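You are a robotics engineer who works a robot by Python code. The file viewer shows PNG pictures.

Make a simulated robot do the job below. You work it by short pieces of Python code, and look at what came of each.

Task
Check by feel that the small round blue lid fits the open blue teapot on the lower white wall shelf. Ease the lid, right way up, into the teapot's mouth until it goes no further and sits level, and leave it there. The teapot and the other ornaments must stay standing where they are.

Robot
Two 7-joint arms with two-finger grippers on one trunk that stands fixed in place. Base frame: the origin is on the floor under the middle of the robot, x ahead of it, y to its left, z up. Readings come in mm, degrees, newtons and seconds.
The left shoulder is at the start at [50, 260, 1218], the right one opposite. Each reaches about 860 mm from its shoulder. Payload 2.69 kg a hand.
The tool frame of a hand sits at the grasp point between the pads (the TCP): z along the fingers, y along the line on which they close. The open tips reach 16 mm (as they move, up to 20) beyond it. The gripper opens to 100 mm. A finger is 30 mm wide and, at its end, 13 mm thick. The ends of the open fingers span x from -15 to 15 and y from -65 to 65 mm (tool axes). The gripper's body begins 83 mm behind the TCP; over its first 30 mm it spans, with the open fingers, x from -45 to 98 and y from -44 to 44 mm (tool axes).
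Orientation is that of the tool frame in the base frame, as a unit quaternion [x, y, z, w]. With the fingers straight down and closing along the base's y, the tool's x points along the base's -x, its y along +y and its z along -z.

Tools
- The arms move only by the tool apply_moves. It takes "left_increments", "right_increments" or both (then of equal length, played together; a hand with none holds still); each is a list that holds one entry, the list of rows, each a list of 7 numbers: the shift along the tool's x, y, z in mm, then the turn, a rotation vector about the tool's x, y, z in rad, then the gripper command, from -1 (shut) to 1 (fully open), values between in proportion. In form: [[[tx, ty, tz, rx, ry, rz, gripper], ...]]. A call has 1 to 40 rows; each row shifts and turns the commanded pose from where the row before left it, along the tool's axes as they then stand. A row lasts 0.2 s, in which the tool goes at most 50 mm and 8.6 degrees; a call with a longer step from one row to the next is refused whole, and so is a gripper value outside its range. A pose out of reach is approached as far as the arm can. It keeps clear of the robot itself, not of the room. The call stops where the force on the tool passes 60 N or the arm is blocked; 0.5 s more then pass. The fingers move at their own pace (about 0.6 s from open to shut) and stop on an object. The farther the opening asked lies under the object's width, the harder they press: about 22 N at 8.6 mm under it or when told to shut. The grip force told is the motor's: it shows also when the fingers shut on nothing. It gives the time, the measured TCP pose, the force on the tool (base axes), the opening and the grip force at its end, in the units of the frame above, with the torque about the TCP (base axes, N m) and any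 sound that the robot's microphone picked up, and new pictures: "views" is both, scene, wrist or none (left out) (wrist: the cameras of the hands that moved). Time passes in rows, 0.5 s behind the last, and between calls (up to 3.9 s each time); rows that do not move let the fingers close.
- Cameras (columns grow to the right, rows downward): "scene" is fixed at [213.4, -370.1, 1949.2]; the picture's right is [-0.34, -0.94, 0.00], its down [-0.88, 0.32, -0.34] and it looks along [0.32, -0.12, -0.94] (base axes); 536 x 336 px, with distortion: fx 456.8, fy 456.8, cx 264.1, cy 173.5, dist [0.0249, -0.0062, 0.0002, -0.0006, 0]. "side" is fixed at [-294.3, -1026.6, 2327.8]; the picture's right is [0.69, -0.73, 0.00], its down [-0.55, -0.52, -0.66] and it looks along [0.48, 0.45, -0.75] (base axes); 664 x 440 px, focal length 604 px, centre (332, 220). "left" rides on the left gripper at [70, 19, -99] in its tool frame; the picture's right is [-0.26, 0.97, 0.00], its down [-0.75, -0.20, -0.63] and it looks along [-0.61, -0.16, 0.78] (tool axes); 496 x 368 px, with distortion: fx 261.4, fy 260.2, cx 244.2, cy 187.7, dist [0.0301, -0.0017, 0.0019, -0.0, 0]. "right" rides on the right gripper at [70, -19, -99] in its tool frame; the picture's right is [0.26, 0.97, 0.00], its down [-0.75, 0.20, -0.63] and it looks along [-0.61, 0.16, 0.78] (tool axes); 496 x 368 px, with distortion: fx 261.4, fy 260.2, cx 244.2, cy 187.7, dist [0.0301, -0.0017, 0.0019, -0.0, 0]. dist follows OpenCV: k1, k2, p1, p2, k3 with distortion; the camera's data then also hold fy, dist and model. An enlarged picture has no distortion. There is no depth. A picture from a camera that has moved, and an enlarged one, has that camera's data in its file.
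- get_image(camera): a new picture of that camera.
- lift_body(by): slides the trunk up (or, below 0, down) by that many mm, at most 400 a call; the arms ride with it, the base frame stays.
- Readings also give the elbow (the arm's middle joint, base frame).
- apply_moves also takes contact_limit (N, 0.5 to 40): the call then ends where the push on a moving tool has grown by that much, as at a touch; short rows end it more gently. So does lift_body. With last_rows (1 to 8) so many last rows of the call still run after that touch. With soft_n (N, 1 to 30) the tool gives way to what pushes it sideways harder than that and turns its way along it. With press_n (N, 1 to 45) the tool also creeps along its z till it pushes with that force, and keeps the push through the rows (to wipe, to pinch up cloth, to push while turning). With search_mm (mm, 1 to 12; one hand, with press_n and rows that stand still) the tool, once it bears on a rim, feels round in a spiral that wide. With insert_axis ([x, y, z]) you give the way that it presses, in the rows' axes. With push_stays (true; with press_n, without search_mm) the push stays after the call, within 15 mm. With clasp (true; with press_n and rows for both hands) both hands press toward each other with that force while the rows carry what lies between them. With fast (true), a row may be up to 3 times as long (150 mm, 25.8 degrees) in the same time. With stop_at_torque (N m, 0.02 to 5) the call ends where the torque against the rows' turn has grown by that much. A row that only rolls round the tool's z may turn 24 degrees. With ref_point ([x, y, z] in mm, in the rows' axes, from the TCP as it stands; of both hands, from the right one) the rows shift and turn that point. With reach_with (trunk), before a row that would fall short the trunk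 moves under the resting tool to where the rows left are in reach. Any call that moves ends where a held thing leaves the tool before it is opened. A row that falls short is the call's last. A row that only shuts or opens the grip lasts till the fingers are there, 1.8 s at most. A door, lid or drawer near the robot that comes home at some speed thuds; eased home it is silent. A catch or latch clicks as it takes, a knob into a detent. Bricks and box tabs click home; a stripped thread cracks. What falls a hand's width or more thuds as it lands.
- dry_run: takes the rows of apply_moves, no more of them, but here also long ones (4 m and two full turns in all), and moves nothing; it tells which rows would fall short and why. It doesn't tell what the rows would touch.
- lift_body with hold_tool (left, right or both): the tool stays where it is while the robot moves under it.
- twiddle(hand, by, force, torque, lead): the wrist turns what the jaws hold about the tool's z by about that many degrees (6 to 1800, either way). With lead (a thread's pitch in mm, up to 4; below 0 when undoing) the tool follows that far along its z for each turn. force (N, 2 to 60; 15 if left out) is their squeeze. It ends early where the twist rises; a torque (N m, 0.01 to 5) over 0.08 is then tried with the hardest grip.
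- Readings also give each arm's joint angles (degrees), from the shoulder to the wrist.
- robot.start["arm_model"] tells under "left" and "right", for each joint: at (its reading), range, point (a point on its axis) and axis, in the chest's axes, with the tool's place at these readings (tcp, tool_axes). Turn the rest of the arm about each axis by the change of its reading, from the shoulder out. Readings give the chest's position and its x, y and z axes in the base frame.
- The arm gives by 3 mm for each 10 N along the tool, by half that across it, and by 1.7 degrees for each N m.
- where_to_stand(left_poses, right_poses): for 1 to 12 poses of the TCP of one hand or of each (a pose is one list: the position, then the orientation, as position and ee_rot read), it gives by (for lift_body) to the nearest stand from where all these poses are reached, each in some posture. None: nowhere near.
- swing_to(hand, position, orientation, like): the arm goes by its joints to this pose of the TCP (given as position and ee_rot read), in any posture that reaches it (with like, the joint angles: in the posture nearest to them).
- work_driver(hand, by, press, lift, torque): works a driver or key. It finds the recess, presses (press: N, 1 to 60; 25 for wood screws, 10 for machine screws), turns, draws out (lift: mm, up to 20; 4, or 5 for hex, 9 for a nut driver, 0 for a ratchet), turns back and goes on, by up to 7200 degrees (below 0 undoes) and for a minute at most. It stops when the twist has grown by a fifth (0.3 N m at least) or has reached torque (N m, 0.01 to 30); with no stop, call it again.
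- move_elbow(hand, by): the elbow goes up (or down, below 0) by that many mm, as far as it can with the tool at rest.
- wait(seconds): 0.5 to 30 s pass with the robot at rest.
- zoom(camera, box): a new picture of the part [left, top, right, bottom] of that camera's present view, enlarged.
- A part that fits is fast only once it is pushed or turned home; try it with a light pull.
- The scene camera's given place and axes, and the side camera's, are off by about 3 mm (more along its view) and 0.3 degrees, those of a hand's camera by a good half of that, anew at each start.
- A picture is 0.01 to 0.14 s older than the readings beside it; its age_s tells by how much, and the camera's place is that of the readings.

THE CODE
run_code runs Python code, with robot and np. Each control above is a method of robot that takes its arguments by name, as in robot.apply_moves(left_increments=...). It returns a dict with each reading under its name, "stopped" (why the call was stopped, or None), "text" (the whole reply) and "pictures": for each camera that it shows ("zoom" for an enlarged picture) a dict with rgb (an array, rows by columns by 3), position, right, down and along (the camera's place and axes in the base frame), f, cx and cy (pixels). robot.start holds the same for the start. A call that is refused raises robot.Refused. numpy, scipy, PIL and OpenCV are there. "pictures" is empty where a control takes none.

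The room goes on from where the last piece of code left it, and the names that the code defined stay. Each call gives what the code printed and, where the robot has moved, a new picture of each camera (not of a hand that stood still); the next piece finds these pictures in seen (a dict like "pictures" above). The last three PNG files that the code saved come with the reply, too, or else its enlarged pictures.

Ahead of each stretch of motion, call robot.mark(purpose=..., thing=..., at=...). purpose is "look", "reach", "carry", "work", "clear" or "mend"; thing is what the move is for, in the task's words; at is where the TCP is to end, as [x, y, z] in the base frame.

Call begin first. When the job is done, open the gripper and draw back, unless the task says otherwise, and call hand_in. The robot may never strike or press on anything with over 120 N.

Request:
begin()

```text
The code runs in /workdir/runs/start0.
time: 0.0
left_position: [308.2, -10.9, 1275.6]
left_ee_rot: [0.0, 1.0, 0.0, 0.0]
left_ft_force: [-0.2, 0.3, -0.1]
left_ft_torque: [0.02, 0.05, -0.05]
left_finger_gap: 100.0
left_grasp_force: 0.0
left_joint angles: [127.1, 10.9, -80.9, 97.9, -51.2, 98.9, -86.8]
left_elbow: [307.6, 303.2, 1417.1]
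right_position: [291.8, -335.9, 1243.8]
right_ee_rot: [0.001, 1.0, 0.001, 0.0]
right_ft_force: [-1.1, -0.3, 0.2]
right_ft_torque: [0.01, 0.0, 0.01]
right_finger_gap: 99.9
right_grasp_force: 0.0
right_joint angles: [5.1, 120.2, 28.3, 123.6, -46.2, 97.3, -136.9]
right_elbow: [52.4, -540.4, 1393.8]
trunk travel left (down, up): [-276.0, 46.0]
chest position: [-0.1, 0.3, 1218.8]
chest axes: [[1.0, 0.0, 0.0], [0.0, 1.0, 0.0], [0.0, 0.0, 1.0]]
at 0 s; pictures: scene, right, left, side
```

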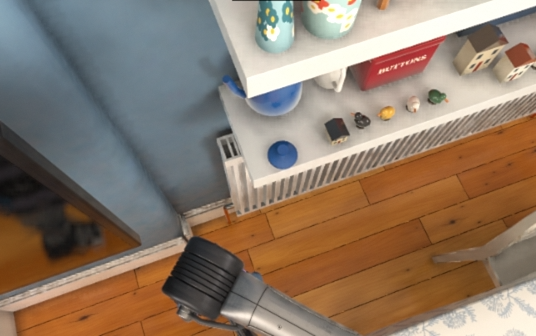

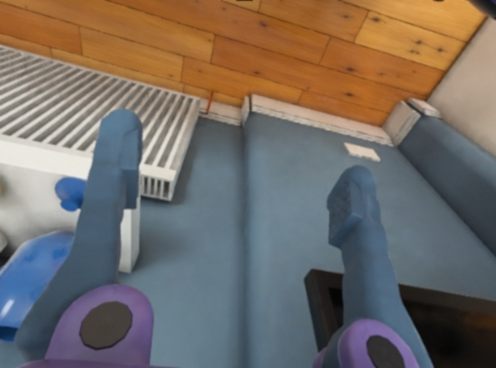

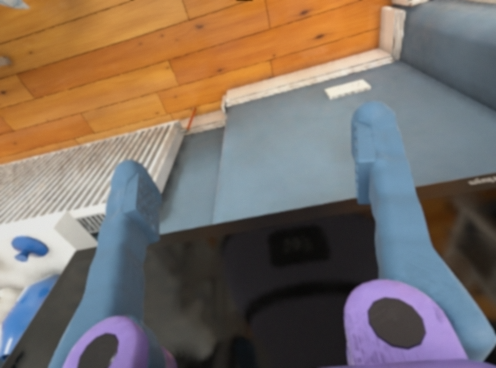

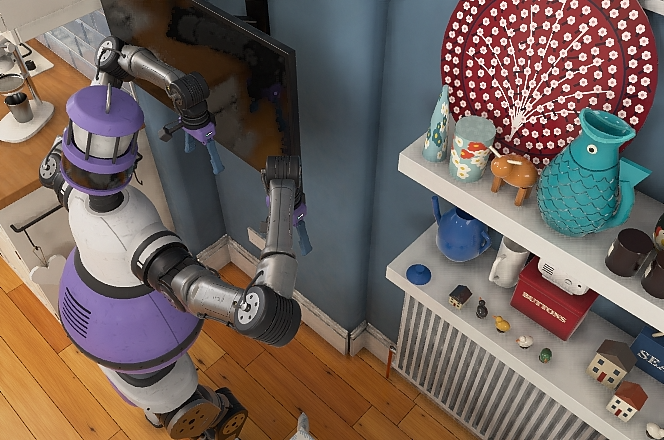

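```python
from PIL import Image
import json
print(robot.start.keys())
print(robot.start["arm_model"])
Z={}
def zoom(cam,box,name):
    r=robot.zoom(camera=cam,box=box)
    p=r['pictures']['zoom']
    Z[name]=p
    Image.fromarray(p['rgb']).save(name+'.png')
    print(name,{k:(v if k!='rgb' else v.shape) for k,v in p.items()})
    return p
zoom('scene',[210,60,350,190],'sc1')
zoom('side',[390,180,530,310],'sd1')
zoom('right',[0,150,160,350],'r1')
for k,p in robot.start['pictures'].items(): print(k,{k:(v if k!='rgb' else v.shape) for k,v in p.items()})
```

```text
dict_keys(['stopped', 'text', 'time', 'left_position', 'left_ee_rot', 'left_ft_force', 'left_ft_torque', 'left_finger_gap', 'left_grasp_force', 'left_joint angles', 'left_elbow', 'right_position', 'right_ee_rot', 'right_ft_force', 'right_ft_torque', 'right_finger_gap', 'right_grasp_force', 'right_joint angles', 'right_elbow', 'trunk travel left (down, up)', 'chest position', 'chest axes', 'pictures', 'arm_model'])
{'left': {'at': [127.08, 10.94, -80.86, 97.88, -51.16, 98.95, -86.84], 'range': [[-66.0, 170.0], [-23.0, 147.0], [-147.0, 147.0], [2.0, 144.0], [-164.0, 164.0], [-115.0, 115.0], [-172.0, 172.0]], 'point': [[50.0, 191.4, 0.0], [50.0, 260.0, 0.0], [127.5, 278.8, 58.6], [309.6, 303.3, 200.1], [319.7, 203.4, 228.5], [307.9, -11.2, 262.5], [307.9, -11.3, 207.5]], 'axis': [[0.0, -1.0, 0.0], [-0.6029, 0.0, 0.7978], [-0.7833, -0.1899, -0.5919], [0.6193, -0.1559, -0.7695], [0.0542, 0.9862, -0.1563], [0.9985, -0.0549, -0.0004], [0.0004, 0.0007, 1.0]], 'slides': [False, False, False, False, False, False, False], 'tcp': [307.8, -11.4, 57.5], 'tool_axes': [[-1.0, -0.0002, 0.0004], [-0.0002, 1.0, -0.0007], [-0.0004, -0.0007, -1.0]]}, 'right': {'at': [5.08, 120.24, 28.28, 123.63, -46.2, 97.28, -136.95], 'range': [[-66.0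, 170.0], [-23.0, 147.0], [-147.0, 147.0], [2.0, 144.0], [-164.0, 164.0], [-115.0, 115.0], [-172.0, 172.0]], 'point': [[50.0, -191.4, 0.0], [50.0, -260.0, 0.0], [45.6, -345.5, 49.7], [52.1, -540.3, 175.2], [134.9, -482.7, 201.9], [292.6, -335.4, 229.5], [292.6, -335.4, 174.5]], 'axis': [[0.0, -1.0, 0.0], [-0.9961, 0.0, -0.0885], [-0.0446, -0.864, 0.5016], [-0.5393, 0.4434, 0.7159], [0.7249, 0.6771, 0.1266], [-0.6826, 0.7308, -0.0001], [0.0, -0.0001, -1.0]], 'slides': [False, False, False, False, False, False, False], 'tcp': [292.6, -335.4, 24.5], 'tool_axes': [[-1.0, 0.0001, 0.0], [0.0001, 1.0, -0.0001], [0.0, -0.0001, -1.0]]}}
sc1 {'position': array([ 213.4, -370.1, 1949.2]), 'right': array([-0.3427, -0.9395,  0.    ]), 'down': array([-0.8831,  0.3221, -0.3412]), 'along': array([ 0.3205, -0.1169, -0.94  ]), 'f': 1168.0, 'cx': 227.2, 'cy': 289.6, 'age_s': 0.037, 'rgb': (332, 536, 3)}
sd1 {'position': array([ -294.3, -1026.6,  2327.8]), 'right': array([ 0.6856, -0.728 ,  0.    ]), 'down': array([-0.5491, -0.5171, -0.6566]), 'along': array([ 0.478 ,  0.4501, -0.7543]), 'f': 2045.8, 'cx': -101.2, 'cy': 135.4, 'age_s': 0.042, 'rgb': (440, 664, 3)}
r1 {'position': array([ 223. , -352.8, 1343.2]), 'right': array([-2.580e-01,  9.662e-01, -4.000e-04]), 'down': array([0.7509, 0.2007, 0.6292]), 'along': array([ 0.6079,  0.1621, -0.7773]), 'f': 486.9, 'cx': 467.3, 'cy': 70.3, 'age_s': 0.04, 'rgb': (369, 496, 3)}
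scene {'position': array([ 213.4, -370.1, 1949.2]), 'right': array([-0.3427, -0.9395,  0.    ]), 'down': array([-0.8831,  0.3221, -0.3412]), 'along': array([ 0.3205, -0.1169, -0.94  ]), 'f': 456.8, 'cx': 264.1, 'cy': 173.5, 'fy': 456.8, 'dist': array([ 0.0249, -0.0062,  0.0002, -0.0006,  0.    ]), 'model': 'radial', 'age_s': 0.037, 'rgb': (336, 536, 3)}
right {'position': array([ 223. , -352.8, 1343.2]), 'right': array([-2.580e-01,  9.662e-01, -4.000e-04]), 'down': array([0.7509, 0.2007, 0.6292]), 'along': array([ 0.6079,  0.1621, -0.7773]), 'f': 261.4, 'cx': 244.2, 'cy': 187.7, 'fy': 260.2, 'dist': array([ 0.0301, -0.0017,  0.0019, -0.    ,  0.    ]), 'model': 'radial', 'age_s': 0.04, 'rgb': (368, 496, 3)}
left {'position': array([ 238.7,    8.1, 1374.2]), 'right': array([2.562e-01, 9.666e-01, 1.000e-04]), 'down': array([ 0.7513, -0.1992,  0.6292]), 'along': array([ 0.6082, -0.1611, -0.7773]), 'f': 261.4, 'cx': 244.2, 'cy': 187.7, 'fy': 260.2, 'dist': array([ 0.0301, -0.0017,  0.0019, -0.    ,  0.    ]), 'model': 'radial', 'age_s': 0.041, 'rgb': (368, 496, 3)}
side {'position': array([ -294.3, -1026.6,  2327.8]), 'right': array([ 0.6856, -0.728 ,  0.    ]), 'down': array([-0.5491, -0.5171, -0.6566]), 'along': array([ 0.478 ,  0.4501, -0.7543]), 'f': 604.4, 'cx': 332.0, 'cy': 220.0, 'age_s': 0.042, 'rgb': (440, 664, 3)}
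at 0 s; pictures: sc1.png, sd1.png, r1.png
```

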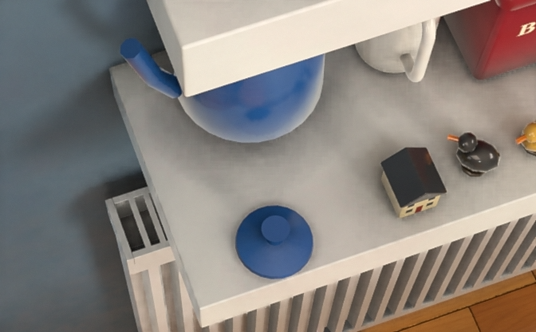

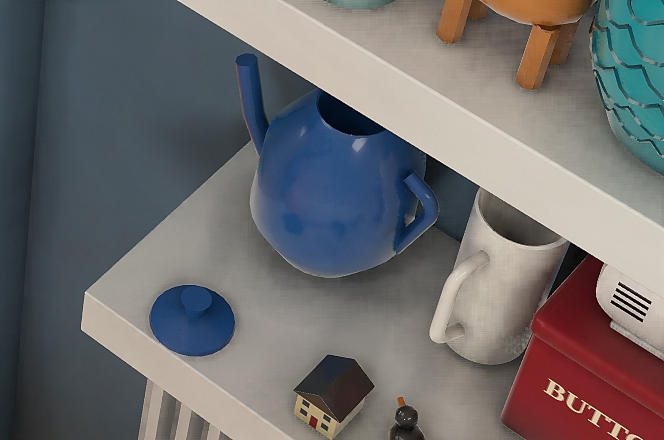

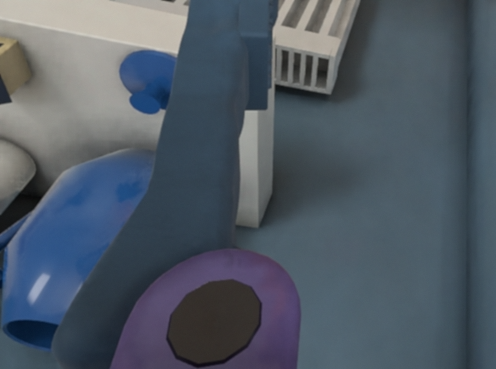

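```python
zoom('scene',[240,127,330,183],'sc2')
zoom('side',[380,245,460,300],'sd2')
zoom('side',[415,185,515,270],'sd3')
```

```text
sc2 {'position': array([ 213.4, -370.1, 1949.2]), 'right': array([-0.3427, -0.9395,  0.    ]), 'down': array([-0.8831,  0.3221, -0.3412]), 'along': array([ 0.3205, -0.1169, -0.94  ]), 'f': 2709.2, 'cx': 143.9, 'cy': 275.5, 'age_s': 0.037, 'rgb': (332, 536, 3)}
sd2 {'position': array([ -294.3, -1026.6,  2327.8]), 'right': array([ 0.6856, -0.728 ,  0.    ]), 'down': array([-0.5491, -0.5171, -0.6566]), 'along': array([ 0.478 ,  0.4501, -0.7543]), 'f': 4835.6, 'cx': -372.0, 'cy': -200.0, 'age_s': 0.042, 'rgb': (440, 664, 3)}
sd3 {'position': array([ -294.3, -1026.6,  2327.8]), 'right': array([ 0.6856, -0.728 ,  0.    ]), 'down': array([-0.5491, -0.5171, -0.6566]), 'along': array([ 0.478 ,  0.4501, -0.7543]), 'f': 3128.9, 'cx': -356.5, 'cy': 181.2, 'age_s': 0.042, 'rgb': (440, 664, 3)}
at 0 s; pictures: sc2.png, sd2.png, sd3.png
```

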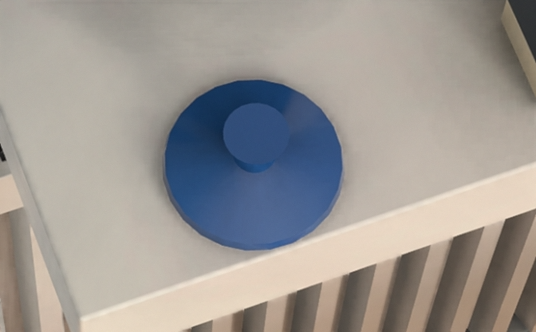

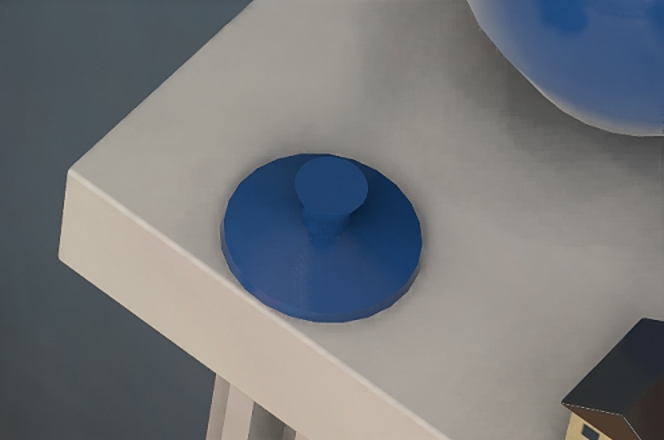

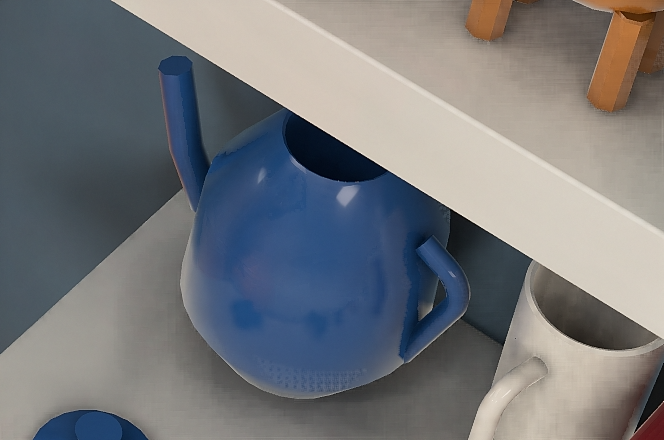

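```python
zoom('left',[0,215,85,280],'l2')
zoom('right',[30,165,113,227],'r2')
zoom('right',[0,290,83,352],'r3')
```

```text
l2 {'position': array([ 238.7,    8.1, 1374.2]), 'right': array([2.562e-01, 9.666e-01, 1.000e-04]), 'down': array([ 0.7513, -0.1992,  0.6292]), 'along': array([ 0.6082, -0.1611, -0.7773]), 'f': 1489.4, 'cx': 1373.6, 'cy': -150.4, 'age_s': 0.041, 'rgb': (369, 496, 3)}
r2 {'position': array([ 223. , -352.8, 1343.2]), 'right': array([-2.580e-01,  9.662e-01, -4.000e-04]), 'down': array([0.7509, 0.2007, 0.6292]), 'along': array([ 0.6079,  0.1621, -0.7773]), 'f': 1561.1, 'cx': 1264.3, 'cy': 135.8, 'age_s': 0.04, 'rgb': (369, 496, 3)}
r3 {'position': array([ 223. , -352.8, 1343.2]), 'right': array([-2.580e-01,  9.662e-01, -4.000e-04]), 'down': array([0.7509, 0.2007, 0.6292]), 'along': array([ 0.6079,  0.1621, -0.7773]), 'f': 1567.2, 'cx': 1431.2, 'cy': -596.0, 'age_s': 0.04, 'rgb': (369, 496, 3)}
at 0 s; pictures: l2.png, r2.png, r3.png
```

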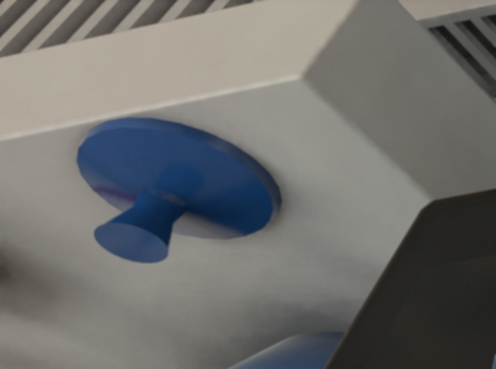

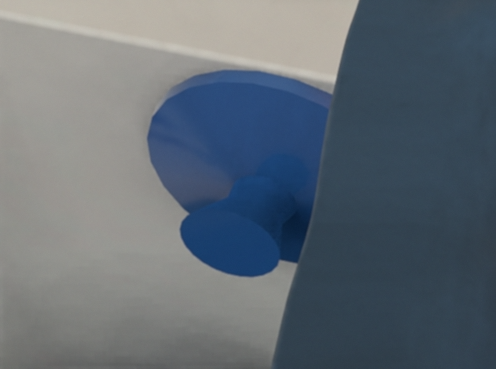

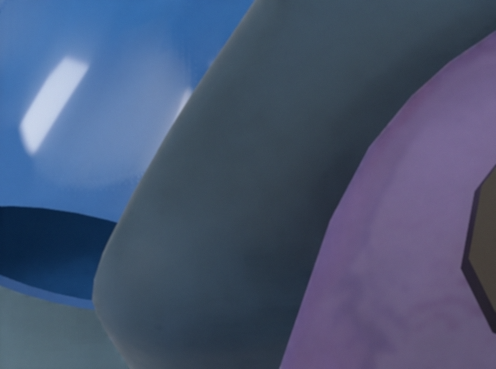

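```python
from scipy.spatial.transform import Rotation as Rot
from scipy.optimize import least_squares
np.set_printoptions(precision=2,suppress=True)
def ray(p,u,v):
    d=p['along']+p['right']*(u-p['cx'])/p['f']+p['down']*(v-p['cy'])/p.get('fy',p['f'])
    return np.array(p['position']),d/np.linalg.norm(d)
def tri(obs):
    A=np.zeros((3,3));b=np.zeros(3);rs=[]
    for n,u,v in obs:
        o,d=ray(Z[n],u,v);M=np.eye(3)-np.outer(d,d);A+=M;b+=M@o;rs.append((o,M))
    x=np.linalg.solve(A,b)
    return x,[round(float(np.linalg.norm(M@(x-o))),1) for o,M in rs]
def proj(p,X):
    X=np.atleast_2d(X)-p['position'];z=X@p['along']
    return np.c_[p['cx']+p['f']*(X@p['right'])/z,p['cy']+p.get('fy',p['f'])*(X@p['down'])/z]
def onz(n,u,v,z):
    o,d=ray(Z[n],u,v);return o+d*(z-o[2])/d[2]
print('knob top',tri([('sc2',255.5,133.5),('sd2',331,185),('l2',131,243),('r2',230,241)]))
print('knob top fixed',tri([('sc2',255.5,133.5),('sd2',331,185)]))
print('lid ctr',tri([('sc2',253.5,162),('sd2',322,234),('l2',176,183)]))
print('lower corner top',tri([('sc2',81,317),('sd2',68,170),('l2',303,77)]))
print('lower corner top',tri([('sc1',200,310),('sd1',85,291)]))
print('lower corner bottom',tri([('sc1',202,327),('sd1',81,329)]))
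print('spout',tri([('sc1',130,47),('sd3',175,64)]))
zoom('side',[385,120,485,200],'sd4')
zoom('scene',[200,0,360,120],'sc4')
zoom('side',[385,80,664,440],'sd5')
```

```text
knob top (array([ 558.78, -541.64, 1043.71]), [2.4, 3.1, 1.0, 1.6])
knob top fixed (array([ 562.51, -540.84, 1034.64]), [0.7, 0.7])
lid ctr (array([ 558.36, -542.05, 1016.04]), [2.6, 2.5, 1.6])
lower corner top (array([ 524.19, -461.41, 1011.33]), [2.5, 2.8, 1.6])
lower corner top (array([ 526.33, -459.49, 1004.01]), [0.1, 0.1])
lower corner bottom (array([ 526.86, -460.26,  952.5 ]), [0.6, 0.6])
spout (array([ 703.16, -467.01, 1146.76]), [1.6, 1.6])
sd4 {'position': array([ -294.3, -1026.6,  2327.8]), 'right': array([ 0.69, -0.73,  0.  ]), 'down': array([-0.55, -0.52, -0.66]), 'along': array([ 0.48,  0.45, -0.75]), 'f': 3324.4, 'cx': -234.5, 'cy': 550.0, 'age_s': 0.042, 'rgb': (440, 664, 3)}
sc4 {'position': array([ 213.4, -370.1, 1949.2]), 'right': array([-0.34, -0.94,  0.  ]), 'down': array([-0.88,  0.32, -0.34]), 'along': array([ 0.32, -0.12, -0.94]), 'f': 1268.8, 'cx': 223.7, 'cy': 480.1, 'age_s': 0.037, 'rgb': (332, 536, 3)}
sd5 {'position': array([ -294.3, -1026.6,  2327.8]), 'right': array([ 0.69, -0.73,  0.  ]), 'down': array([-0.55, -0.52, -0.66]), 'along': array([ 0.48,  0.45, -0.75]), 'f': 738.8, 'cx': 258.2, 'cy': 171.1, 'age_s': 0.042, 'rgb': (440, 664, 3)}
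at 0 s; pictures: sd4.png, sc4.png, sd5.png
```

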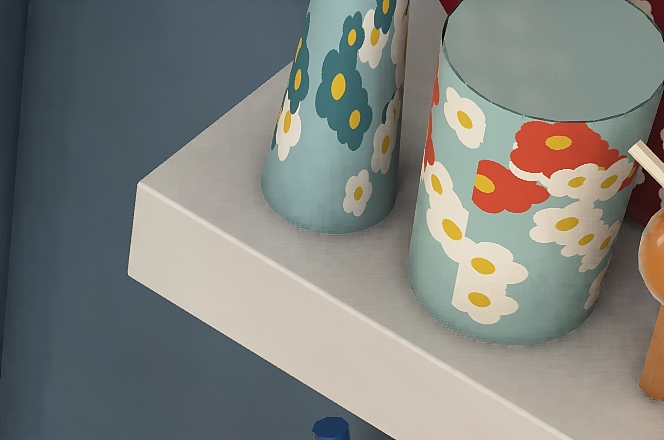

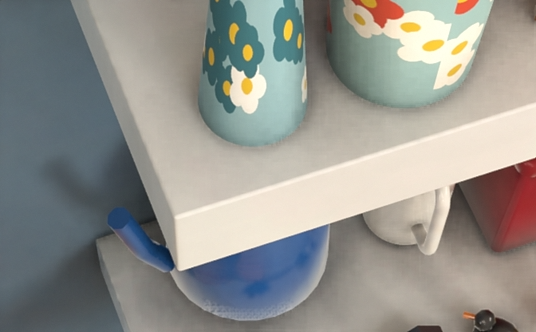

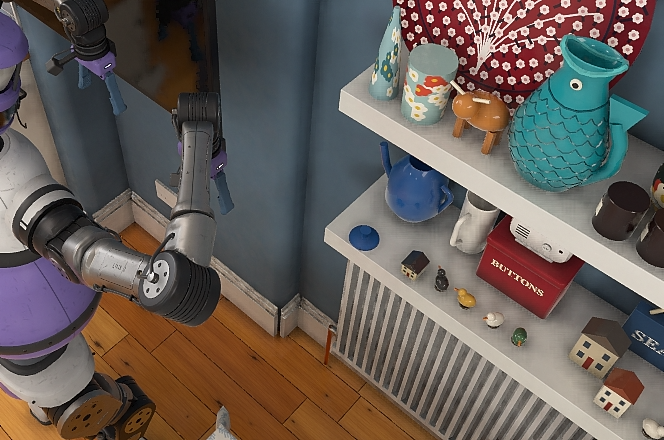

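```python
print('upper corner top',tri([('sc4',175,216),('sd4',138,183)]))
print('upper corner bottom',tri([('sc4',178,271),('sd4',128,274)]))
print('lower back corner',onz('sc4',96,240,1006))
for n,u,v in [('sc2',81,317),('sc2',535,162),('sd2',68,170),('sd2',445,439)]: print(n,onz(n,u,v,1006))
for n,u,v in [('sc4',178,271),('sc4',535,160),('sd4',128,274),('sd4',385,439)]: print(n,onz(n,u,v,1305))
# mouth: points on inner edge
pts_sd=[(288,113),(283,129),(285,146),(295,161),(311,173),(331,180),(354,182),(373,179),(386,173)]
pts_r=[(0,206),(30,207),(70,212),(115,223),(0,274),(40,290),(92,301)]
def res(x):
    r=[]
    for n,P in (('sd3',pts_sd),('r3',pts_r)):
        for u,v in P:
            q=onz(n,u,v,x[2]); r.append(np.hypot(*(q[:2]-x[:2]))-x[3])
    return r
s=least_squares(res,[700,-550,1140,25]);print(s.x,s.fun)
for n,a,b,z in [('sc2',(164,165),(343,163),1012),('sc2',(223,133),(289,133),1040),('sd2',(221,236),(423,236),1012),('sd2',(294,185),(368,186),1040)]:
    print(n,np.linalg.norm(onz(n,*a,z)-onz(n,*b,z)))
print('house',tri([('sc1',420,193),('sd1',316,401)]),tri([('sc1',407,147),('sd1',354,359)]))
zoom('right',[0,200,150,368],'r4')
zoom('left',[0,200,150,368],'l4')
```

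```text
upper corner top (array([ 527.21, -459.67, 1419.65]), [1.4, 1.4])
upper corner bottom (array([ 527.2 , -459.33, 1368.06]), [0.7, 0.7])
lower back corner [ 775.92 -459.84 1006.  ]
sc2 [ 527.65 -460.06 1006.  ]
sc2 [ 527.25 -641.15 1006.  ]
sd2 [ 524.48 -460.95 1006.  ]
sd2 [ 524.92 -619.93 1006.  ]
sc4 [ 562.1  -469.34 1305.  ]
sc4 [ 559.83 -693.49 1305.  ]
sd4 [ 580.24 -422.02 1305.  ]
sd4 [ 577.28 -563.36 1305.  ]
[ 688.4  -571.59 1179.34   27.26] [ 1.21  0.15  0.32  0.49  0.78  0.77  1.15  1.97  2.58 -3.77 -2.66 -0.82
  1.14 -4.53 -0.84  2.08]
sc2 66.89281122237084
sc2 24.023081612942715
sd2 67.56768230821609
sd2 24.396073920350698
house (array([ 547.61, -667.11, 1038.55]), [2.4, 2.4]) (array([ 586.88, -669.56, 1053.53]), [1.0, 1.0])
r4 {'position': array([ 223. , -352.8, 1343.2]), 'right': array([-0.26,  0.97, -0.  ]), 'down': array([0.75, 0.2 , 0.63]), 'along': array([ 0.61,  0.16, -0.78]), 'f': 581.7, 'cx': 558.2, 'cy': -26.0, 'age_s': 0.04, 'rgb': (369, 496, 3)}
l4 {'position': array([ 238.7,    8.1, 1374.2]), 'right': array([0.26, 0.97, 0.  ]), 'down': array([ 0.75, -0.2 ,  0.63]), 'along': array([ 0.61, -0.16, -0.78]), 'f': 581.7, 'cx': 558.2, 'cy': -26.0, 'age_s': 0.041, 'rgb': (369, 496, 3)}
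at 0 s; pictures: r4.png, l4.png
```

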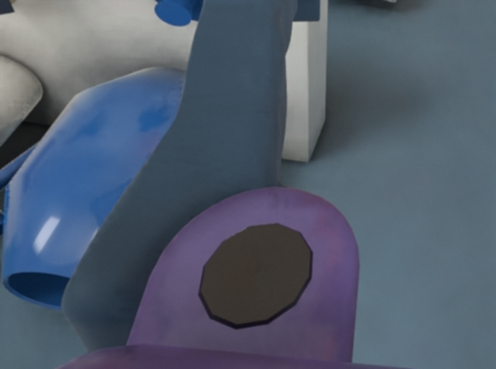

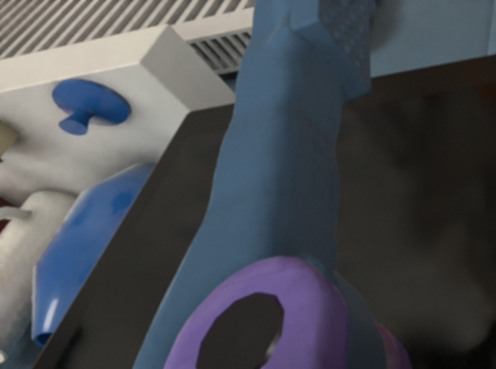

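```python
for k,p in robot.start['pictures'].items(): Z[k+'0']=p
print('TV corner',tri([('right0',308,272),('left0',76,251),('scene0',140,243)]))
def Rtool(yaw,pitch):
    y,t=np.radians([yaw,pitch])
    z=np.array([np.cos(y)*np.cos(t),np.sin(y)*np.cos(t),-np.sin(t)])
    yy=np.array([-np.sin(y),np.cos(y),0])
    return Rot.from_matrix(np.c_[np.cross(yy,z),yy,z])
def grip(mm): return mm/50-1
def rows_from(p0,R0,poses):
    rows=[];p,R=np.array(p0,float),R0
    for q,S,g in poses:
        rows.append([*map(float,R.inv().apply(q-p)),*map(float,(R.inv()*S).as_rotvec()),float(g)]);p,R=q,S
    return rows
def line(p0,R0,p1,R1,g0,g1,n,ease=True):
    rv=(R0.inv()*R1).as_rotvec();out=[]
    for i in range(1,n+1):
        s=i/n
        if ease: s=s*s*(3-2*s)
        out.append((np.array(p0)+(np.array(p1)-np.array(p0))*s,R0*Rot.from_rotvec(rv*s),g0+(g1-g0)*s))
    return out
def pose(r): return np.array(r['right_position'],float),Rot.from_quat(r['right_ee_rot'])
p0,R0=pose(robot.start)
knob=np.array([559,-541.5,1042.])
for yaw in (-10,-20,-30):
    Rg=Rtool(yaw,20);zt=Rg.apply([0,0,1])
    pre=knob-80*zt
    P=line(p0,R0,pre,Rg,1,grip(70),16)+[(knob,Rg,0),(knob+[0,0,185],Rg,0),(np.array([690,-570,1225.]),Rg,0),(np.array([690,-570,1195.]),Rg,0)]
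    r=robot.dry_run(right_increments=[rows_from(p0,R0,P)]);print(yaw,r['text'])
zoom('side',[240,140,340,270],'sd6')
zoom('side',[140,70,250,190],'sd7')
zoom('right',[290,150,420,280],'r5')
```

```text
TV corner (array([ 423.66, -231.53, 1195.16]), [3.1, 4.2, 4.2])
-10 every row is in reach
-20 every row is in reach
-30 right hand would fall short: row 14, 15, 16, 17, 18 (row 14: joint 5 at its end (1 is at the shoulder); short by 7.0 mm and 2.0 degrees; another posture of the arm reaches the last pose; with reach_with the robot looks for a place from which the rows are in reach)
sd6 {'position': array([ -294.3, -1026.6,  2327.8]), 'right': array([ 0.69, -0.73,  0.  ]), 'down': array([-0.55, -0.52, -0.66]), 'along': array([ 0.48,  0.45, -0.75]), 'f': 2045.8, 'cx': 474.2, 'cy': 270.8, 'age_s': 0.042, 'rgb': (440, 664, 3)}
sd7 {'position': array([ -294.3, -1026.6,  2327.8]), 'right': array([ 0.69, -0.73,  0.  ]), 'down': array([-0.55, -0.52, -0.66]), 'along': array([ 0.48,  0.45, -0.75]), 'f': 2216.3, 'cx': 834.3, 'cy': 550.0, 'age_s': 0.042, 'rgb': (440, 664, 3)}
r5 {'position': array([ 223. , -352.8, 1343.2]), 'right': array([-0.26,  0.97, -0.  ]), 'down': array([0.75, 0.2 , 0.63]), 'along': array([ 0.61,  0.16, -0.78]), 'f': 741.9, 'cx': -63.0, 'cy': 107.4, 'age_s': 0.04, 'rgb': (369, 496, 3)}
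at 0 s; pictures: scene, side, sd6.png, sd7.png, r5.png
```

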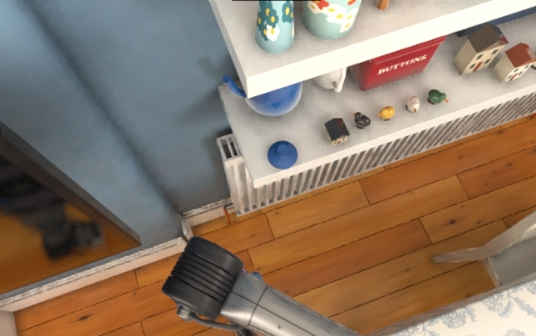

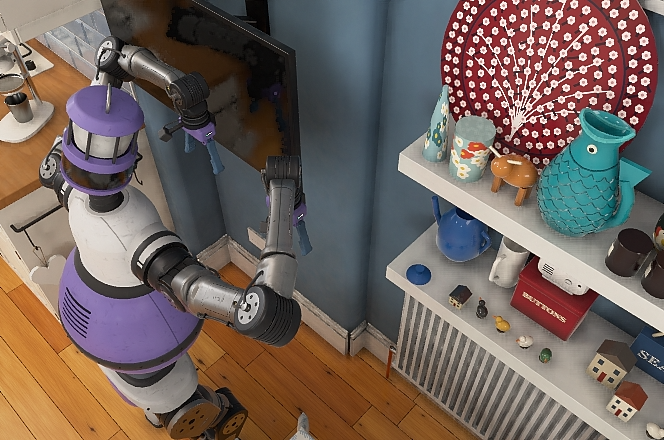

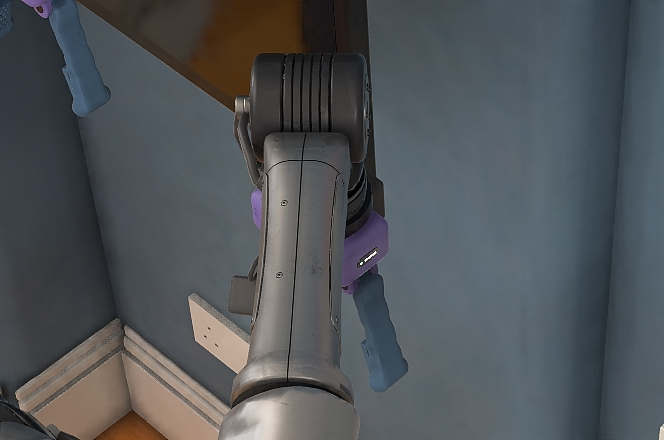

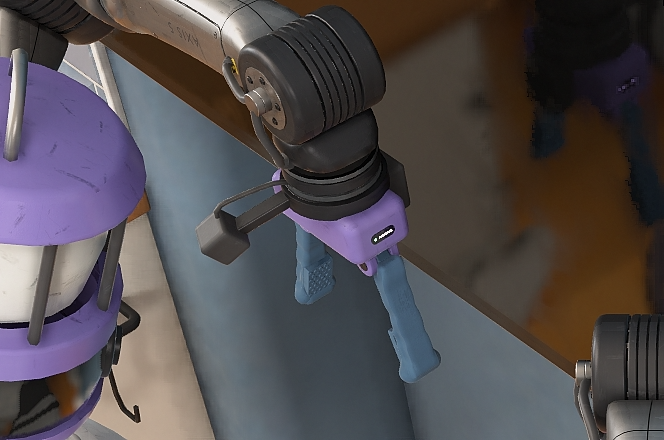

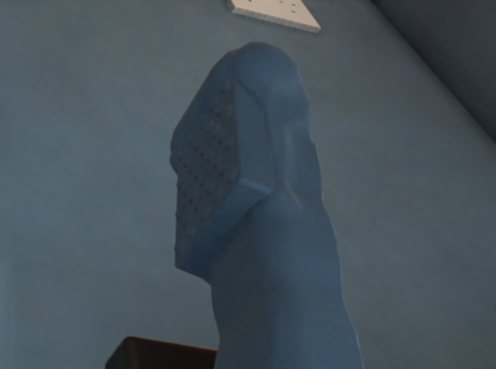

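```python
def ontool(n,u,v,y,p,R):
    o,d=ray(Z[n],u,v);o=R.inv().apply(o-p);d=R.inv().apply(d);return o+d*(y-o[1])/d[1]
for uv in [(232,80),(240,179),(175,265),(177,172)]: print('pad',ontool('r5',*uv,50,p0,R0))
AM=robot.start['arm_model']['right'];chest=np.array(robot.start['chest position'])
def fk(q):
    T=np.eye(4);pts=[]
    for i in range(7):
        a=np.array(AM['axis'][i]);a=a/np.linalg.norm(a);c=np.array(AM['point'][i])
        pts.append(T[:3,:3]@c+T[:3,3]+chest)
        M=np.eye(4);M[:3,:3]=Rot.from_rotvec(a*np.radians(q[i]-AM['at'][i])).as_matrix();M[:3,3]=c-M[:3,:3]@c
        T=T@M
    return T[:3,:3]@np.array(AM['tcp'])+T[:3,3]+chest,Rot.from_matrix(T[:3,:3]@np.array(AM['tool_axes']).T),pts
def ik(q,p,R):
    q=np.array(q,float)
    def e(q):
        a,B,_=fk(q);return np.r_[p-a,200*(R*B.inv()).as_rotvec()]
    for _ in range(30):
        e0=e(q);J=np.array([(e0-e(q+np.eye(7)[i]*.01))/.01 for i in range(7)]).T
        q+=J.T@np.linalg.solve(J@J.T+.01*np.eye(6),e0)
    return q
for yaw in (-5,-12,-20):
    Rg=Rtool(yaw,20);zt=Rg.apply([0,0,1]);pre=knob-80*zt
    P=line(p0,R0,pre,Rg,1,0,12)+line(pre,Rg,knob,Rg,0,0,3)+line(knob,Rg,knob+[0,0,185],Rg,0,0,6)+line(knob+[0,0,185],Rg,[690,-570,1225],Rg,0,0,6)
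    q=AM['at'];print(yaw)
    for i,(p,R,g) in enumerate(P):
        q=ik(q,p,R)
        if i%3==2: print(p.round(),q.round(),fk(q)[2][3].round(),fk(q)[2][5].round())
```

```text
pad [ 9.59 50.    0.13]
pad [  2.15  50.   -16.1 ]
pad [-20.    50.   -15.71]
pad [-11.25  50.    -1.1 ]
-5
[ 322. -367. 1217.] [  10.  110.   22.  127.  -62.   94. -137.] [  47. -567. 1339.] [ 283. -365. 1418.]
[ 388. -435. 1157.] [  13.   63.   27.  133. -109.  109. -150.] [  99. -559. 1087.] [ 271. -428. 1324.]
[ 454. -504. 1097.] [  -2.   40.   37.  127. -132.   79. -176.] [  56. -479.  972.] [ 279. -490. 1202.]
[ 484. -535. 1069.] [  -4.   32.   37.  119. -133.   61. -188.] [  48. -445.  945.] [ 292. -518. 1139.]
[ 559. -542. 1042.] [   7.   33.   25.  105. -138.   54. -190.] [ 102. -446.  951.] [ 367. -525. 1112.]
[ 559. -542. 1134.] [  16.   40.   25.  108. -137.   66. -183.] [ 138. -477.  986.] [ 367. -525. 1205.]
[ 559. -542. 1227.] [  30.   47.   20.  107. -134.   76. -178.] [ 177. -507. 1040.] [ 367. -525. 1297.]
[ 624. -556. 1226.] [  42.   46.    9.   92. -137.   69. -181.] [ 216. -499. 1063.] [ 433. -539. 1296.]
[ 690. -570. 1225.] [  54.   42.    1.   75. -139.   63. -188.] [ 260. -481. 1093.] [ 498. -553. 1295.]
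-12
[ 322. -366. 1217.] [  10.  111.   22.  128.  -61.   94. -136.] [  47. -565. 1345.] [ 283. -361. 1418.]
[ 389. -431. 1157.] [  16.   64.   23.  134. -111.  111. -145.] [ 106. -560. 1093.] [ 272. -413. 1324.]
[ 455. -496. 1097.] [  -3.   42.   33.  130. -140.   79. -166.] [  53. -487.  979.] [ 282. -463. 1202.]
[ 485. -526. 1069.] [  -5.   34.   32.  123. -146.   59. -173.] [  41. -451.  950.] [ 297. -486. 1139.]
[ 559. -542. 1042.] [   6.   35.   21.  108. -150.   52. -175.] [  95. -454.  955.] [ 371. -501. 1112.]
[ 559. -542. 1134.] [  15.   42.   21.  111. -147.   65. -171.] [ 132. -484.  991.] [ 371. -501. 1205.]
[ 559. -542. 1227.] [  30.   49.   16.  109. -142.   76. -168.] [ 173. -512. 1044.] [ 371. -501. 1297.]
[ 624. -556. 1226.] [  42.   47.    5.   95. -145.   69. -171.] [ 214. -502. 1065.] [ 436. -516. 1296.]
[ 690. -570. 1225.] [  54.   43.   -3.   78. -147.   62. -177.] [ 259. -482. 1091.] [ 502. -530. 1295.]
-20
[ 323. -364. 1217.] [   9.  112.   23.  128.  -61.   93. -134.] [  47. -562. 1353.] [ 284. -357. 1418.]
[ 390. -426. 1157.] [  18.   69.   17.  135. -111.  109. -138.] [ 103. -570. 1117.] [ 276. -396. 1324.]
[ 458. -488. 1097.] [  -5.   48.   26.  133. -149.   80. -152.] [  50. -511. 1004.] [ 290. -433. 1202.]
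[ 488. -516. 1069.] [  -7.   40.   24.  126. -161.   61. -153.] [  37. -477.  970.] [ 307. -450. 1139.]
[ 559. -542. 1042.] [   4.   41.   14.  110. -164.   53. -154.] [  88. -479.  975.] [ 378. -476. 1112.]
[ 559. -542. 1134.] [  14.   48.   13.  113. -156.   66. -154.] [ 123. -508. 1013.] [ 378. -476. 1205.]
[ 559. -542. 1227.] [  31.   54.    8.  111. -150.   76. -154.] [ 164. -529. 1064.] [ 378. -476. 1297.]
[ 624. -556. 1226.] [  43.   50.   -3.   97. -153.   70. -158.] [ 209. -513. 1079.] [ 443. -490. 1296.]
[ 690. -570. 1225.] [  55.   45.  -10.   79. -156.   63. -163.] [ 256. -488. 1099.] [ 509. -504. 1295.]
at 0 s; pictures: none, as the robot has not moved
```

```python
zoom('side',[250,380,350,440],'sd8')
zoom('scene',[330,210,536,336],'sc8')
zoom('left',[0,0,120,90],'l8')
```

```text
sd8 {'position': array([ -294.3, -1026.6,  2327.8]), 'right': array([ 0.69, -0.73,  0.  ]), 'down': array([-0.55, -0.52, -0.66]), 'along': array([ 0.48,  0.45, -0.75]), 'f': 4013.5, 'cx': 544.5, 'cy': -1020.8, 'age_s': 0.042, 'rgb': (440, 664, 3)}
sc8 {'position': array([ 213.4, -370.1, 1949.2]), 'right': array([-0.34, -0.94,  0.  ]), 'down': array([-0.88,  0.32, -0.34]), 'along': array([ 0.32, -0.12, -0.94]), 'f': 1198.3, 'cx': -172.4, 'cy': -94.0, 'age_s': 0.037, 'rgb': (332, 536, 3)}
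l8 {'position': array([ 238.7,    8.1, 1374.2]), 'right': array([0.26, 0.97, 0.  ]), 'down': array([ 0.75, -0.2 ,  0.63]), 'along': array([ 0.61, -0.16, -0.78]), 'f': 1078.2, 'cx': 990.4, 'cy': 765.4, 'age_s': 0.041, 'rgb': (369, 496, 3)}
at 0 s; pictures: sd8.png, sc8.png, l8.png
```

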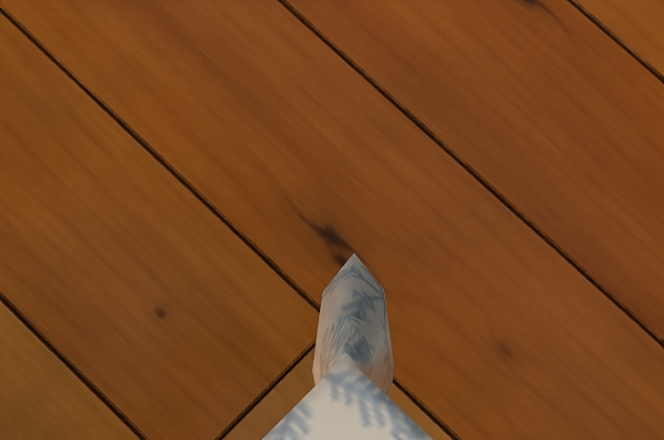

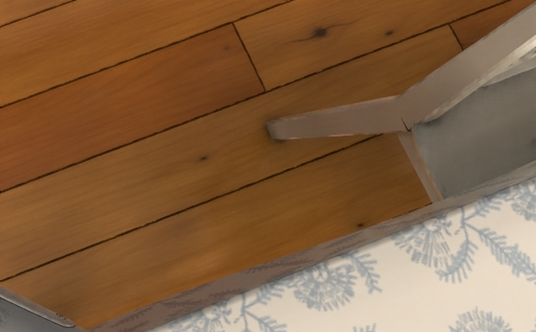

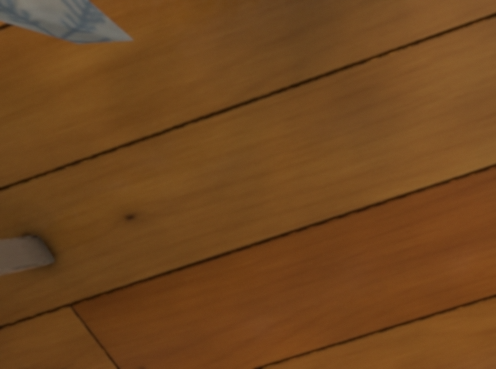

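```python
print(tri([('sd8',354,253),('l8',132,40)]))
for z in (700,750,800,850): print(z,onz('sd8',345,355,z),onz('sc8',160,326,z),onz('sc8',535,178,z))
Rg=Rtool(-15,20);zt=Rg.apply([0,0,1]);pre=knob-80*zt
P=line(p0,R0,pre,Rg,1,grip(64),16)
print(robot.dry_run(right_increments=[rows_from(p0,R0,P+[(knob,Rg,0),(knob+[0,0,185],Rg,0),(np.array([690,-570,1225.]),Rg,0),(np.array([690,-570,1190.]),Rg,0)])])['text'])
print(np.array(rows_from(p0,R0,P)))
```

```text
(array([ 177.59, -469.46,  654.12]), [0.4, 0.4])
700 [ 130.68 -512.97  700.  ] [ 114.27 -682.07  700.  ] [  112.4  -1104.81   700.  ]
750 [ 117.63 -528.75  750.  ] [ 118.23 -669.58  750.  ] [  116.44 -1075.4    750.  ]
800 [ 104.57 -544.52  800.  ] [ 122.2  -657.09  800.  ] [  120.49 -1046.     800.  ]
850 [  91.52 -560.3   850.  ] [ 126.17 -644.61  850.  ] [  124.53 -1016.59   850.  ]
every row is in reach
[[ -2.19  -2.09   1.95   0.    -0.01   0.     0.99]
 [ -6.13  -5.88   5.62   0.01  -0.04   0.01   0.97]
 [ -9.24  -9.03   9.14   0.01  -0.06   0.01   0.93]
 [-11.38 -11.48  12.65   0.01  -0.08   0.01   0.89]
 [-12.45 -13.24  16.11   0.01  -0.09   0.02   0.83]
 [-12.43 -14.32  19.37   0.01  -0.1    0.02   0.77]
 [-11.37 -14.79  22.18   0.01  -0.11   0.02   0.71]
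 [ -9.46 -14.71  24.28   0.01  -0.11   0.02   0.64]
 [ -6.94 -14.17  25.43   0.01  -0.11   0.02   0.57]
 [ -4.17 -13.23  25.45   0.01  -0.11   0.02   0.51]
 [ -1.5  -11.97  24.27   0.01  -0.1    0.02   0.45]
 [  0.69 -10.42  21.92   0.01  -0.09   0.02   0.39]
 [  2.14  -8.61  18.51   0.01  -0.08   0.01   0.35]
 [  2.66  -6.52  14.17   0.01  -0.06   0.01   0.31]
 [  2.21  -4.15   9.03   0.01  -0.04   0.01   0.29]
 [  0.89  -1.46   3.17   0.    -0.01   0.     0.28]]
at 0 s; pictures: scene, side
```

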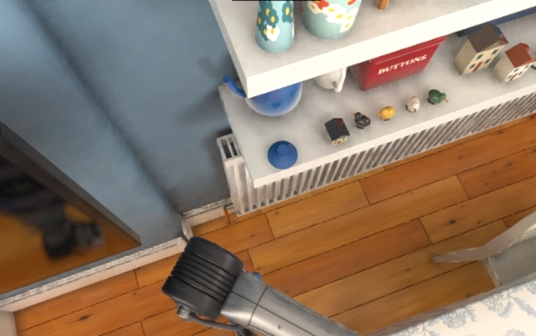

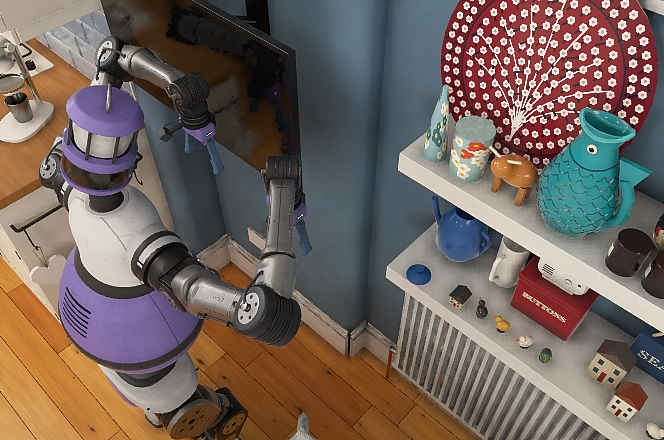

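```python
robot.mark(purpose="reach",thing="small round blue lid",at=[float(v) for v in pre])
r=robot.apply_moves(right_increments=[rows_from(p0,R0,P)],views='wrist');print(r['text']);print(pre,Rg.as_quat())
rA=r;Z['rA']=r['pictures']['right']
print(proj(Z['rA'],[knob,[690,-570,1175]]))
```

```text
time: 3.6
left_position: [308.4, -10.9, 1275.6]
left_ee_rot: [0.0, 1.0, 0.0, 0.0]
left_ft_force: [-0.1, -0.1, 0.3]
left_ft_torque: [0.04, 0.02, 0.01]
left_finger_gap: 100.0
left_grasp_force: 0.1
left_joint angles: [127.1, 10.9, -80.9, 97.9, -51.2, 99.0, -86.8]
left_elbow: [307.6, 303.2, 1417.1]
right_position: [487.8, -520.3, 1067.9]
right_ee_rot: [0.107, 0.813, -0.076, 0.567]
right_ft_force: [0.1, 0.0, 0.2]
right_ft_torque: [0.01, 0.0, 0.03]
right_finger_gap: 65.2
right_grasp_force: 0.0
right_joint angles: [-14.3, 47.3, 26.8, 124.6, -153.4, 53.4, -151.4]
right_elbow: [15.0, -507.1, 1003.4]
right joints allow a turn about the tool's z of: [360.0, -50.0]
trunk travel left (down, up): [-276.0, 46.0]
chest position: [-0.0, 0.3, 1218.7]
chest axes: [[1.0, 0.0, -0.0001], [0.0, 1.0, 0.0], [0.0001, 0.0, 1.0]]
[ 486.39 -522.04 1069.36] [ 0.11  0.81 -0.07  0.57]
[[241.88 109.34]
 [214.63 205.6 ]]
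at 4 s; pictures: scene, right, side
```

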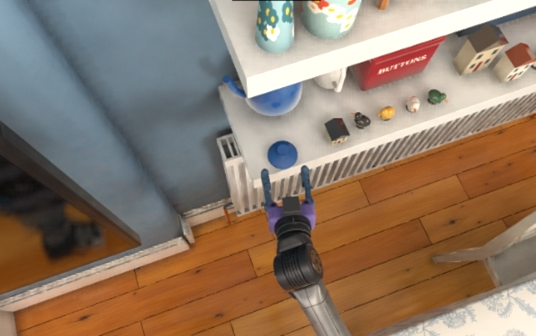

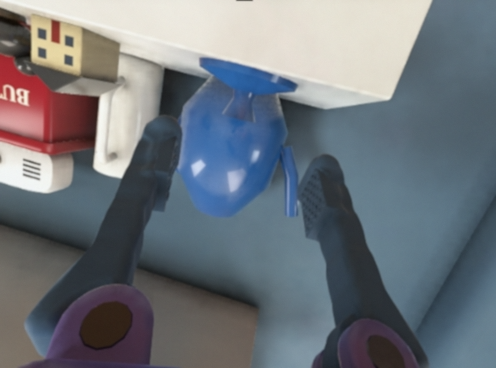

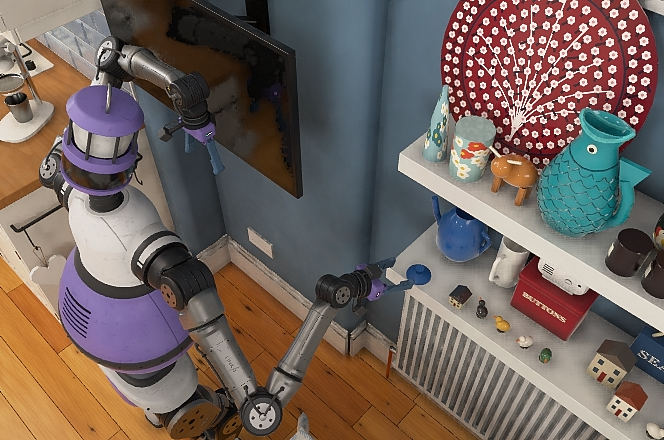

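```python
zoom('right',[188,45,308,135],'rA1')
zoom('right',[165,140,285,230],'rA2')
zoom('right',[290,30,440,140],'rA3')
```

```text
rA1 {'position': array([ 369.8, -508.5, 1037.1]), 'right': array([ 0.16,  0.96, -0.24]), 'down': array([-0.27,  0.28,  0.92]), 'along': array([ 0.95, -0.09,  0.3 ]), 'f': 1075.3, 'cx': 232.3, 'cy': 586.4, 'age_s': 0.04, 'rgb': (369, 496, 3)}
rA2 {'position': array([ 369.8, -508.5, 1037.1]), 'right': array([ 0.16,  0.96, -0.24]), 'down': array([-0.27,  0.28,  0.92]), 'along': array([ 0.95, -0.09,  0.3 ]), 'f': 1067.6, 'cx': 325.9, 'cy': 195.7, 'age_s': 0.04, 'rgb': (369, 496, 3)}
rA3 {'position': array([ 369.8, -508.5, 1037.1]), 'right': array([ 0.16,  0.96, -0.24]), 'down': array([-0.27,  0.28,  0.92]), 'along': array([ 0.95, -0.09,  0.3 ]), 'f': 878.3, 'cx': -152.2, 'cy': 528.2, 'age_s': 0.04, 'rgb': (369, 496, 3)}
at 4 s; pictures: rA1.png, rA2.png, rA3.png
```

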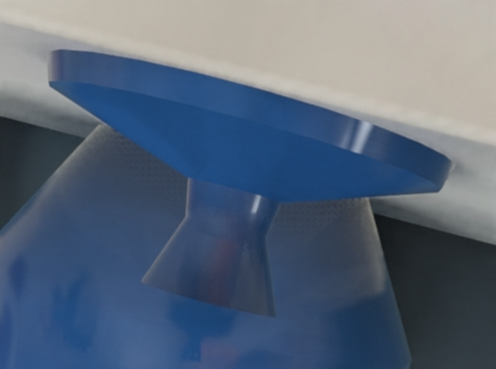

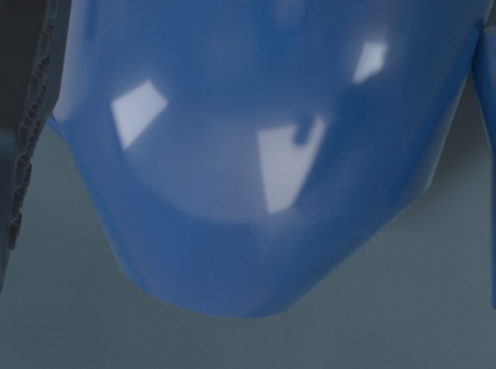

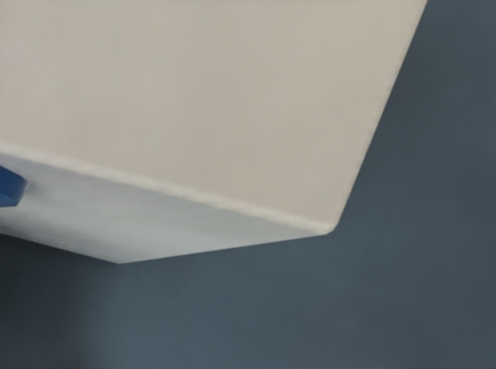

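```python
def camid(n):
    if n.startswith('sc'): return 0
    if n.startswith('sd') or n.startswith('side'): return 1
    if n.startswith('l'): return 2
    return 3
def corr(n,c):
    p=dict(Z[n]);k=c[camid(n)*6:camid(n)*6+6]
    M=np.c_[p['right'],p['down'],p['along']]
    p['position']=p['position']+M@k[:3];M=M@Rot.from_rotvec(np.radians(k[3:])).as_matrix()
    p['right'],p['down'],p['along']=M.T;return p
OBS={'knob':[('sc2',255.5,133.5),('sd2',331,185),('l2',131,243),('r2',230,241),('rA1',208.5,299.5)],
 'lct':[('sc2',81,317),('sd2',68,170),('l2',303,77),('rA3',335,233)],
 'lcb':[('sc1',202,327),('sd2',59,260),('l4',169,24)],
 'lback':[('sc4',96,240),('rA3',120,264),('r1',236,226)][:2],
 'uct':[('sc4',175,216),('sd4',138,183)],'ucb':[('sc4',178,271),('sd4',128,274)],
 'spout':[('sc1',130,47),('sd3',175,64)]}
sig=np.array([3,3,5,.3,.3,.3]*2+[1.7,1.7,2.5,.2,.2,.2]*2)
names=list(OBS)
def res(x):
    c=x[:24];r=list(c/sig)
    for i,k in enumerate(names):
        X=x[24+3*i:27+3*i]
        for n,u,v in OBS[k]:
            r+=list((proj(corr(n,c),X)[0]-[u,v])/1.5)
    return r
s=least_squares(res,np.r_[np.zeros(24),np.concatenate([tri(OBS[k])[0] for k in names])])
C=s.x[:24];print(C.reshape(4,6));print(s.fun[24:])
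cov=np.linalg.inv(s.jac.T@s.jac)
for i,k in enumerate(names): print(k,s.x[24+3*i:27+3*i],np.sqrt(np.diag(cov))[24+3*i:27+3*i],tri(OBS[k]))
K=s.x[24:27]
def onaxis(p,u,v,ax):
    o,d=ray(p,u,v);n=np.r_[ax[:2]-o[:2],0];n/=np.linalg.norm(n)
    X=o+d*((np.r_[ax[:2],0]-o)@n)/(d@n);return np.cross(n,X-np.r_[ax[:2],0])[2].round(1),X[2].round(1)
pa=corr('rA1',C)
for uv in [(142,282),(275,317),(186,216),(266,237),(189,178),(279,203),(49,85),(440,192),(52,53),(453,164)]: print(uv,onaxis(pa,*uv,K))
pb=corr('rA2',C)
for uv in [(122,272),(286,311),(428,190),(58,118)]: print(uv,onaxis(pb,*uv,np.array([688,-571])))
```

```text
[[ 0.6   0.28 -1.93 -0.09  0.12  0.1 ]
 [-0.46 -0.07 -0.28  0.15 -0.03  0.16]
 [-0.67 -0.05 -0.6   0.03 -0.08 -0.01]
 [ 1.34 -1.27 -1.84  0.02 -0.1   0.05]]
[ 0.47 -0.52 -0.16  0.67  0.34 -0.04 -0.34 -0.09  0.48  0.27 -0.53  0.64
  0.05 -0.6  -0.38  0.17 -0.2  -0.3  -0.2  -0.15  0.06 -0.06 -0.22 -0.4
  0.37 -0.2   0.2   0.03 -0.01  0.4   0.26 -0.21  0.03 -0.61 -0.4   0.29
 -0.01  0.38  0.2  -0.16]
knob [ 556.09 -541.21 1046.41] [1.05 1.61 1.37] (array([ 557.59, -541.34, 1045.93]), [2.6, 4.0, 0.8, 1.1, 2.6])
lct [ 521.42 -460.47 1015.83] [1.12 1.56 1.45] (array([ 522.99, -461.03, 1014.82]), [2.5, 4.4, 1.1, 2.9])
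lcb [ 521.14 -461.09  964.41] [1.37 1.69 1.93] (array([ 524.  , -461.92,  959.91]), [2.3, 2.8, 1.9])
lback [ 767.04 -461.64 1016.54] [2.25 1.93 1.91] (array([ 769.11, -460.44, 1018.07]), [1.8, 1.8])
uct [ 522.7  -460.46 1426.58] [2.15 1.62 2.63] (array([ 527.21, -459.67, 1419.65]), [1.4, 1.4])
ucb [ 522.52 -460.18 1375.77] [2.01 1.61 2.58] (array([ 527.2 , -459.33, 1368.06]), [0.7, 0.7])
spout [ 695.6  -468.17 1157.47] [2.66 1.9  3.41] (array([ 703.16, -467.01, 1146.76]), [1.6, 1.6])
(142, 282) (np.float64(-11.8), np.float64(1046.3))
(275, 317) (np.float64(11.7), np.float64(1046.4))
(186, 216) (np.float64(-7.0), np.float64(1034.1))
(266, 237) (np.float64(6.9), np.float64(1034.1))
(189, 178) (np.float64(-7.9), np.float64(1028.2))
(279, 203) (np.float64(7.6), np.float64(1028.4))
(49, 85) (np.float64(-33.0), np.float64(1020.0))
(440, 192) (np.float64(33.2), np.float64(1020.2))
(52, 53) (np.float64(-33.5), np.float64(1015.3))
(453, 164) (np.float64(34.0), np.float64(1015.5))
(122, 272) (np.float64(-24.8), np.float64(1180.1))
(286, 311) (np.float64(30.7), np.float64(1181.3))
(428, 190) (np.float64(65.4), np.float64(1129.2))
(58, 118) (np.float64(-53.6), np.float64(1133.6))
at 4 s; pictures: none, as the robot has not moved
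```

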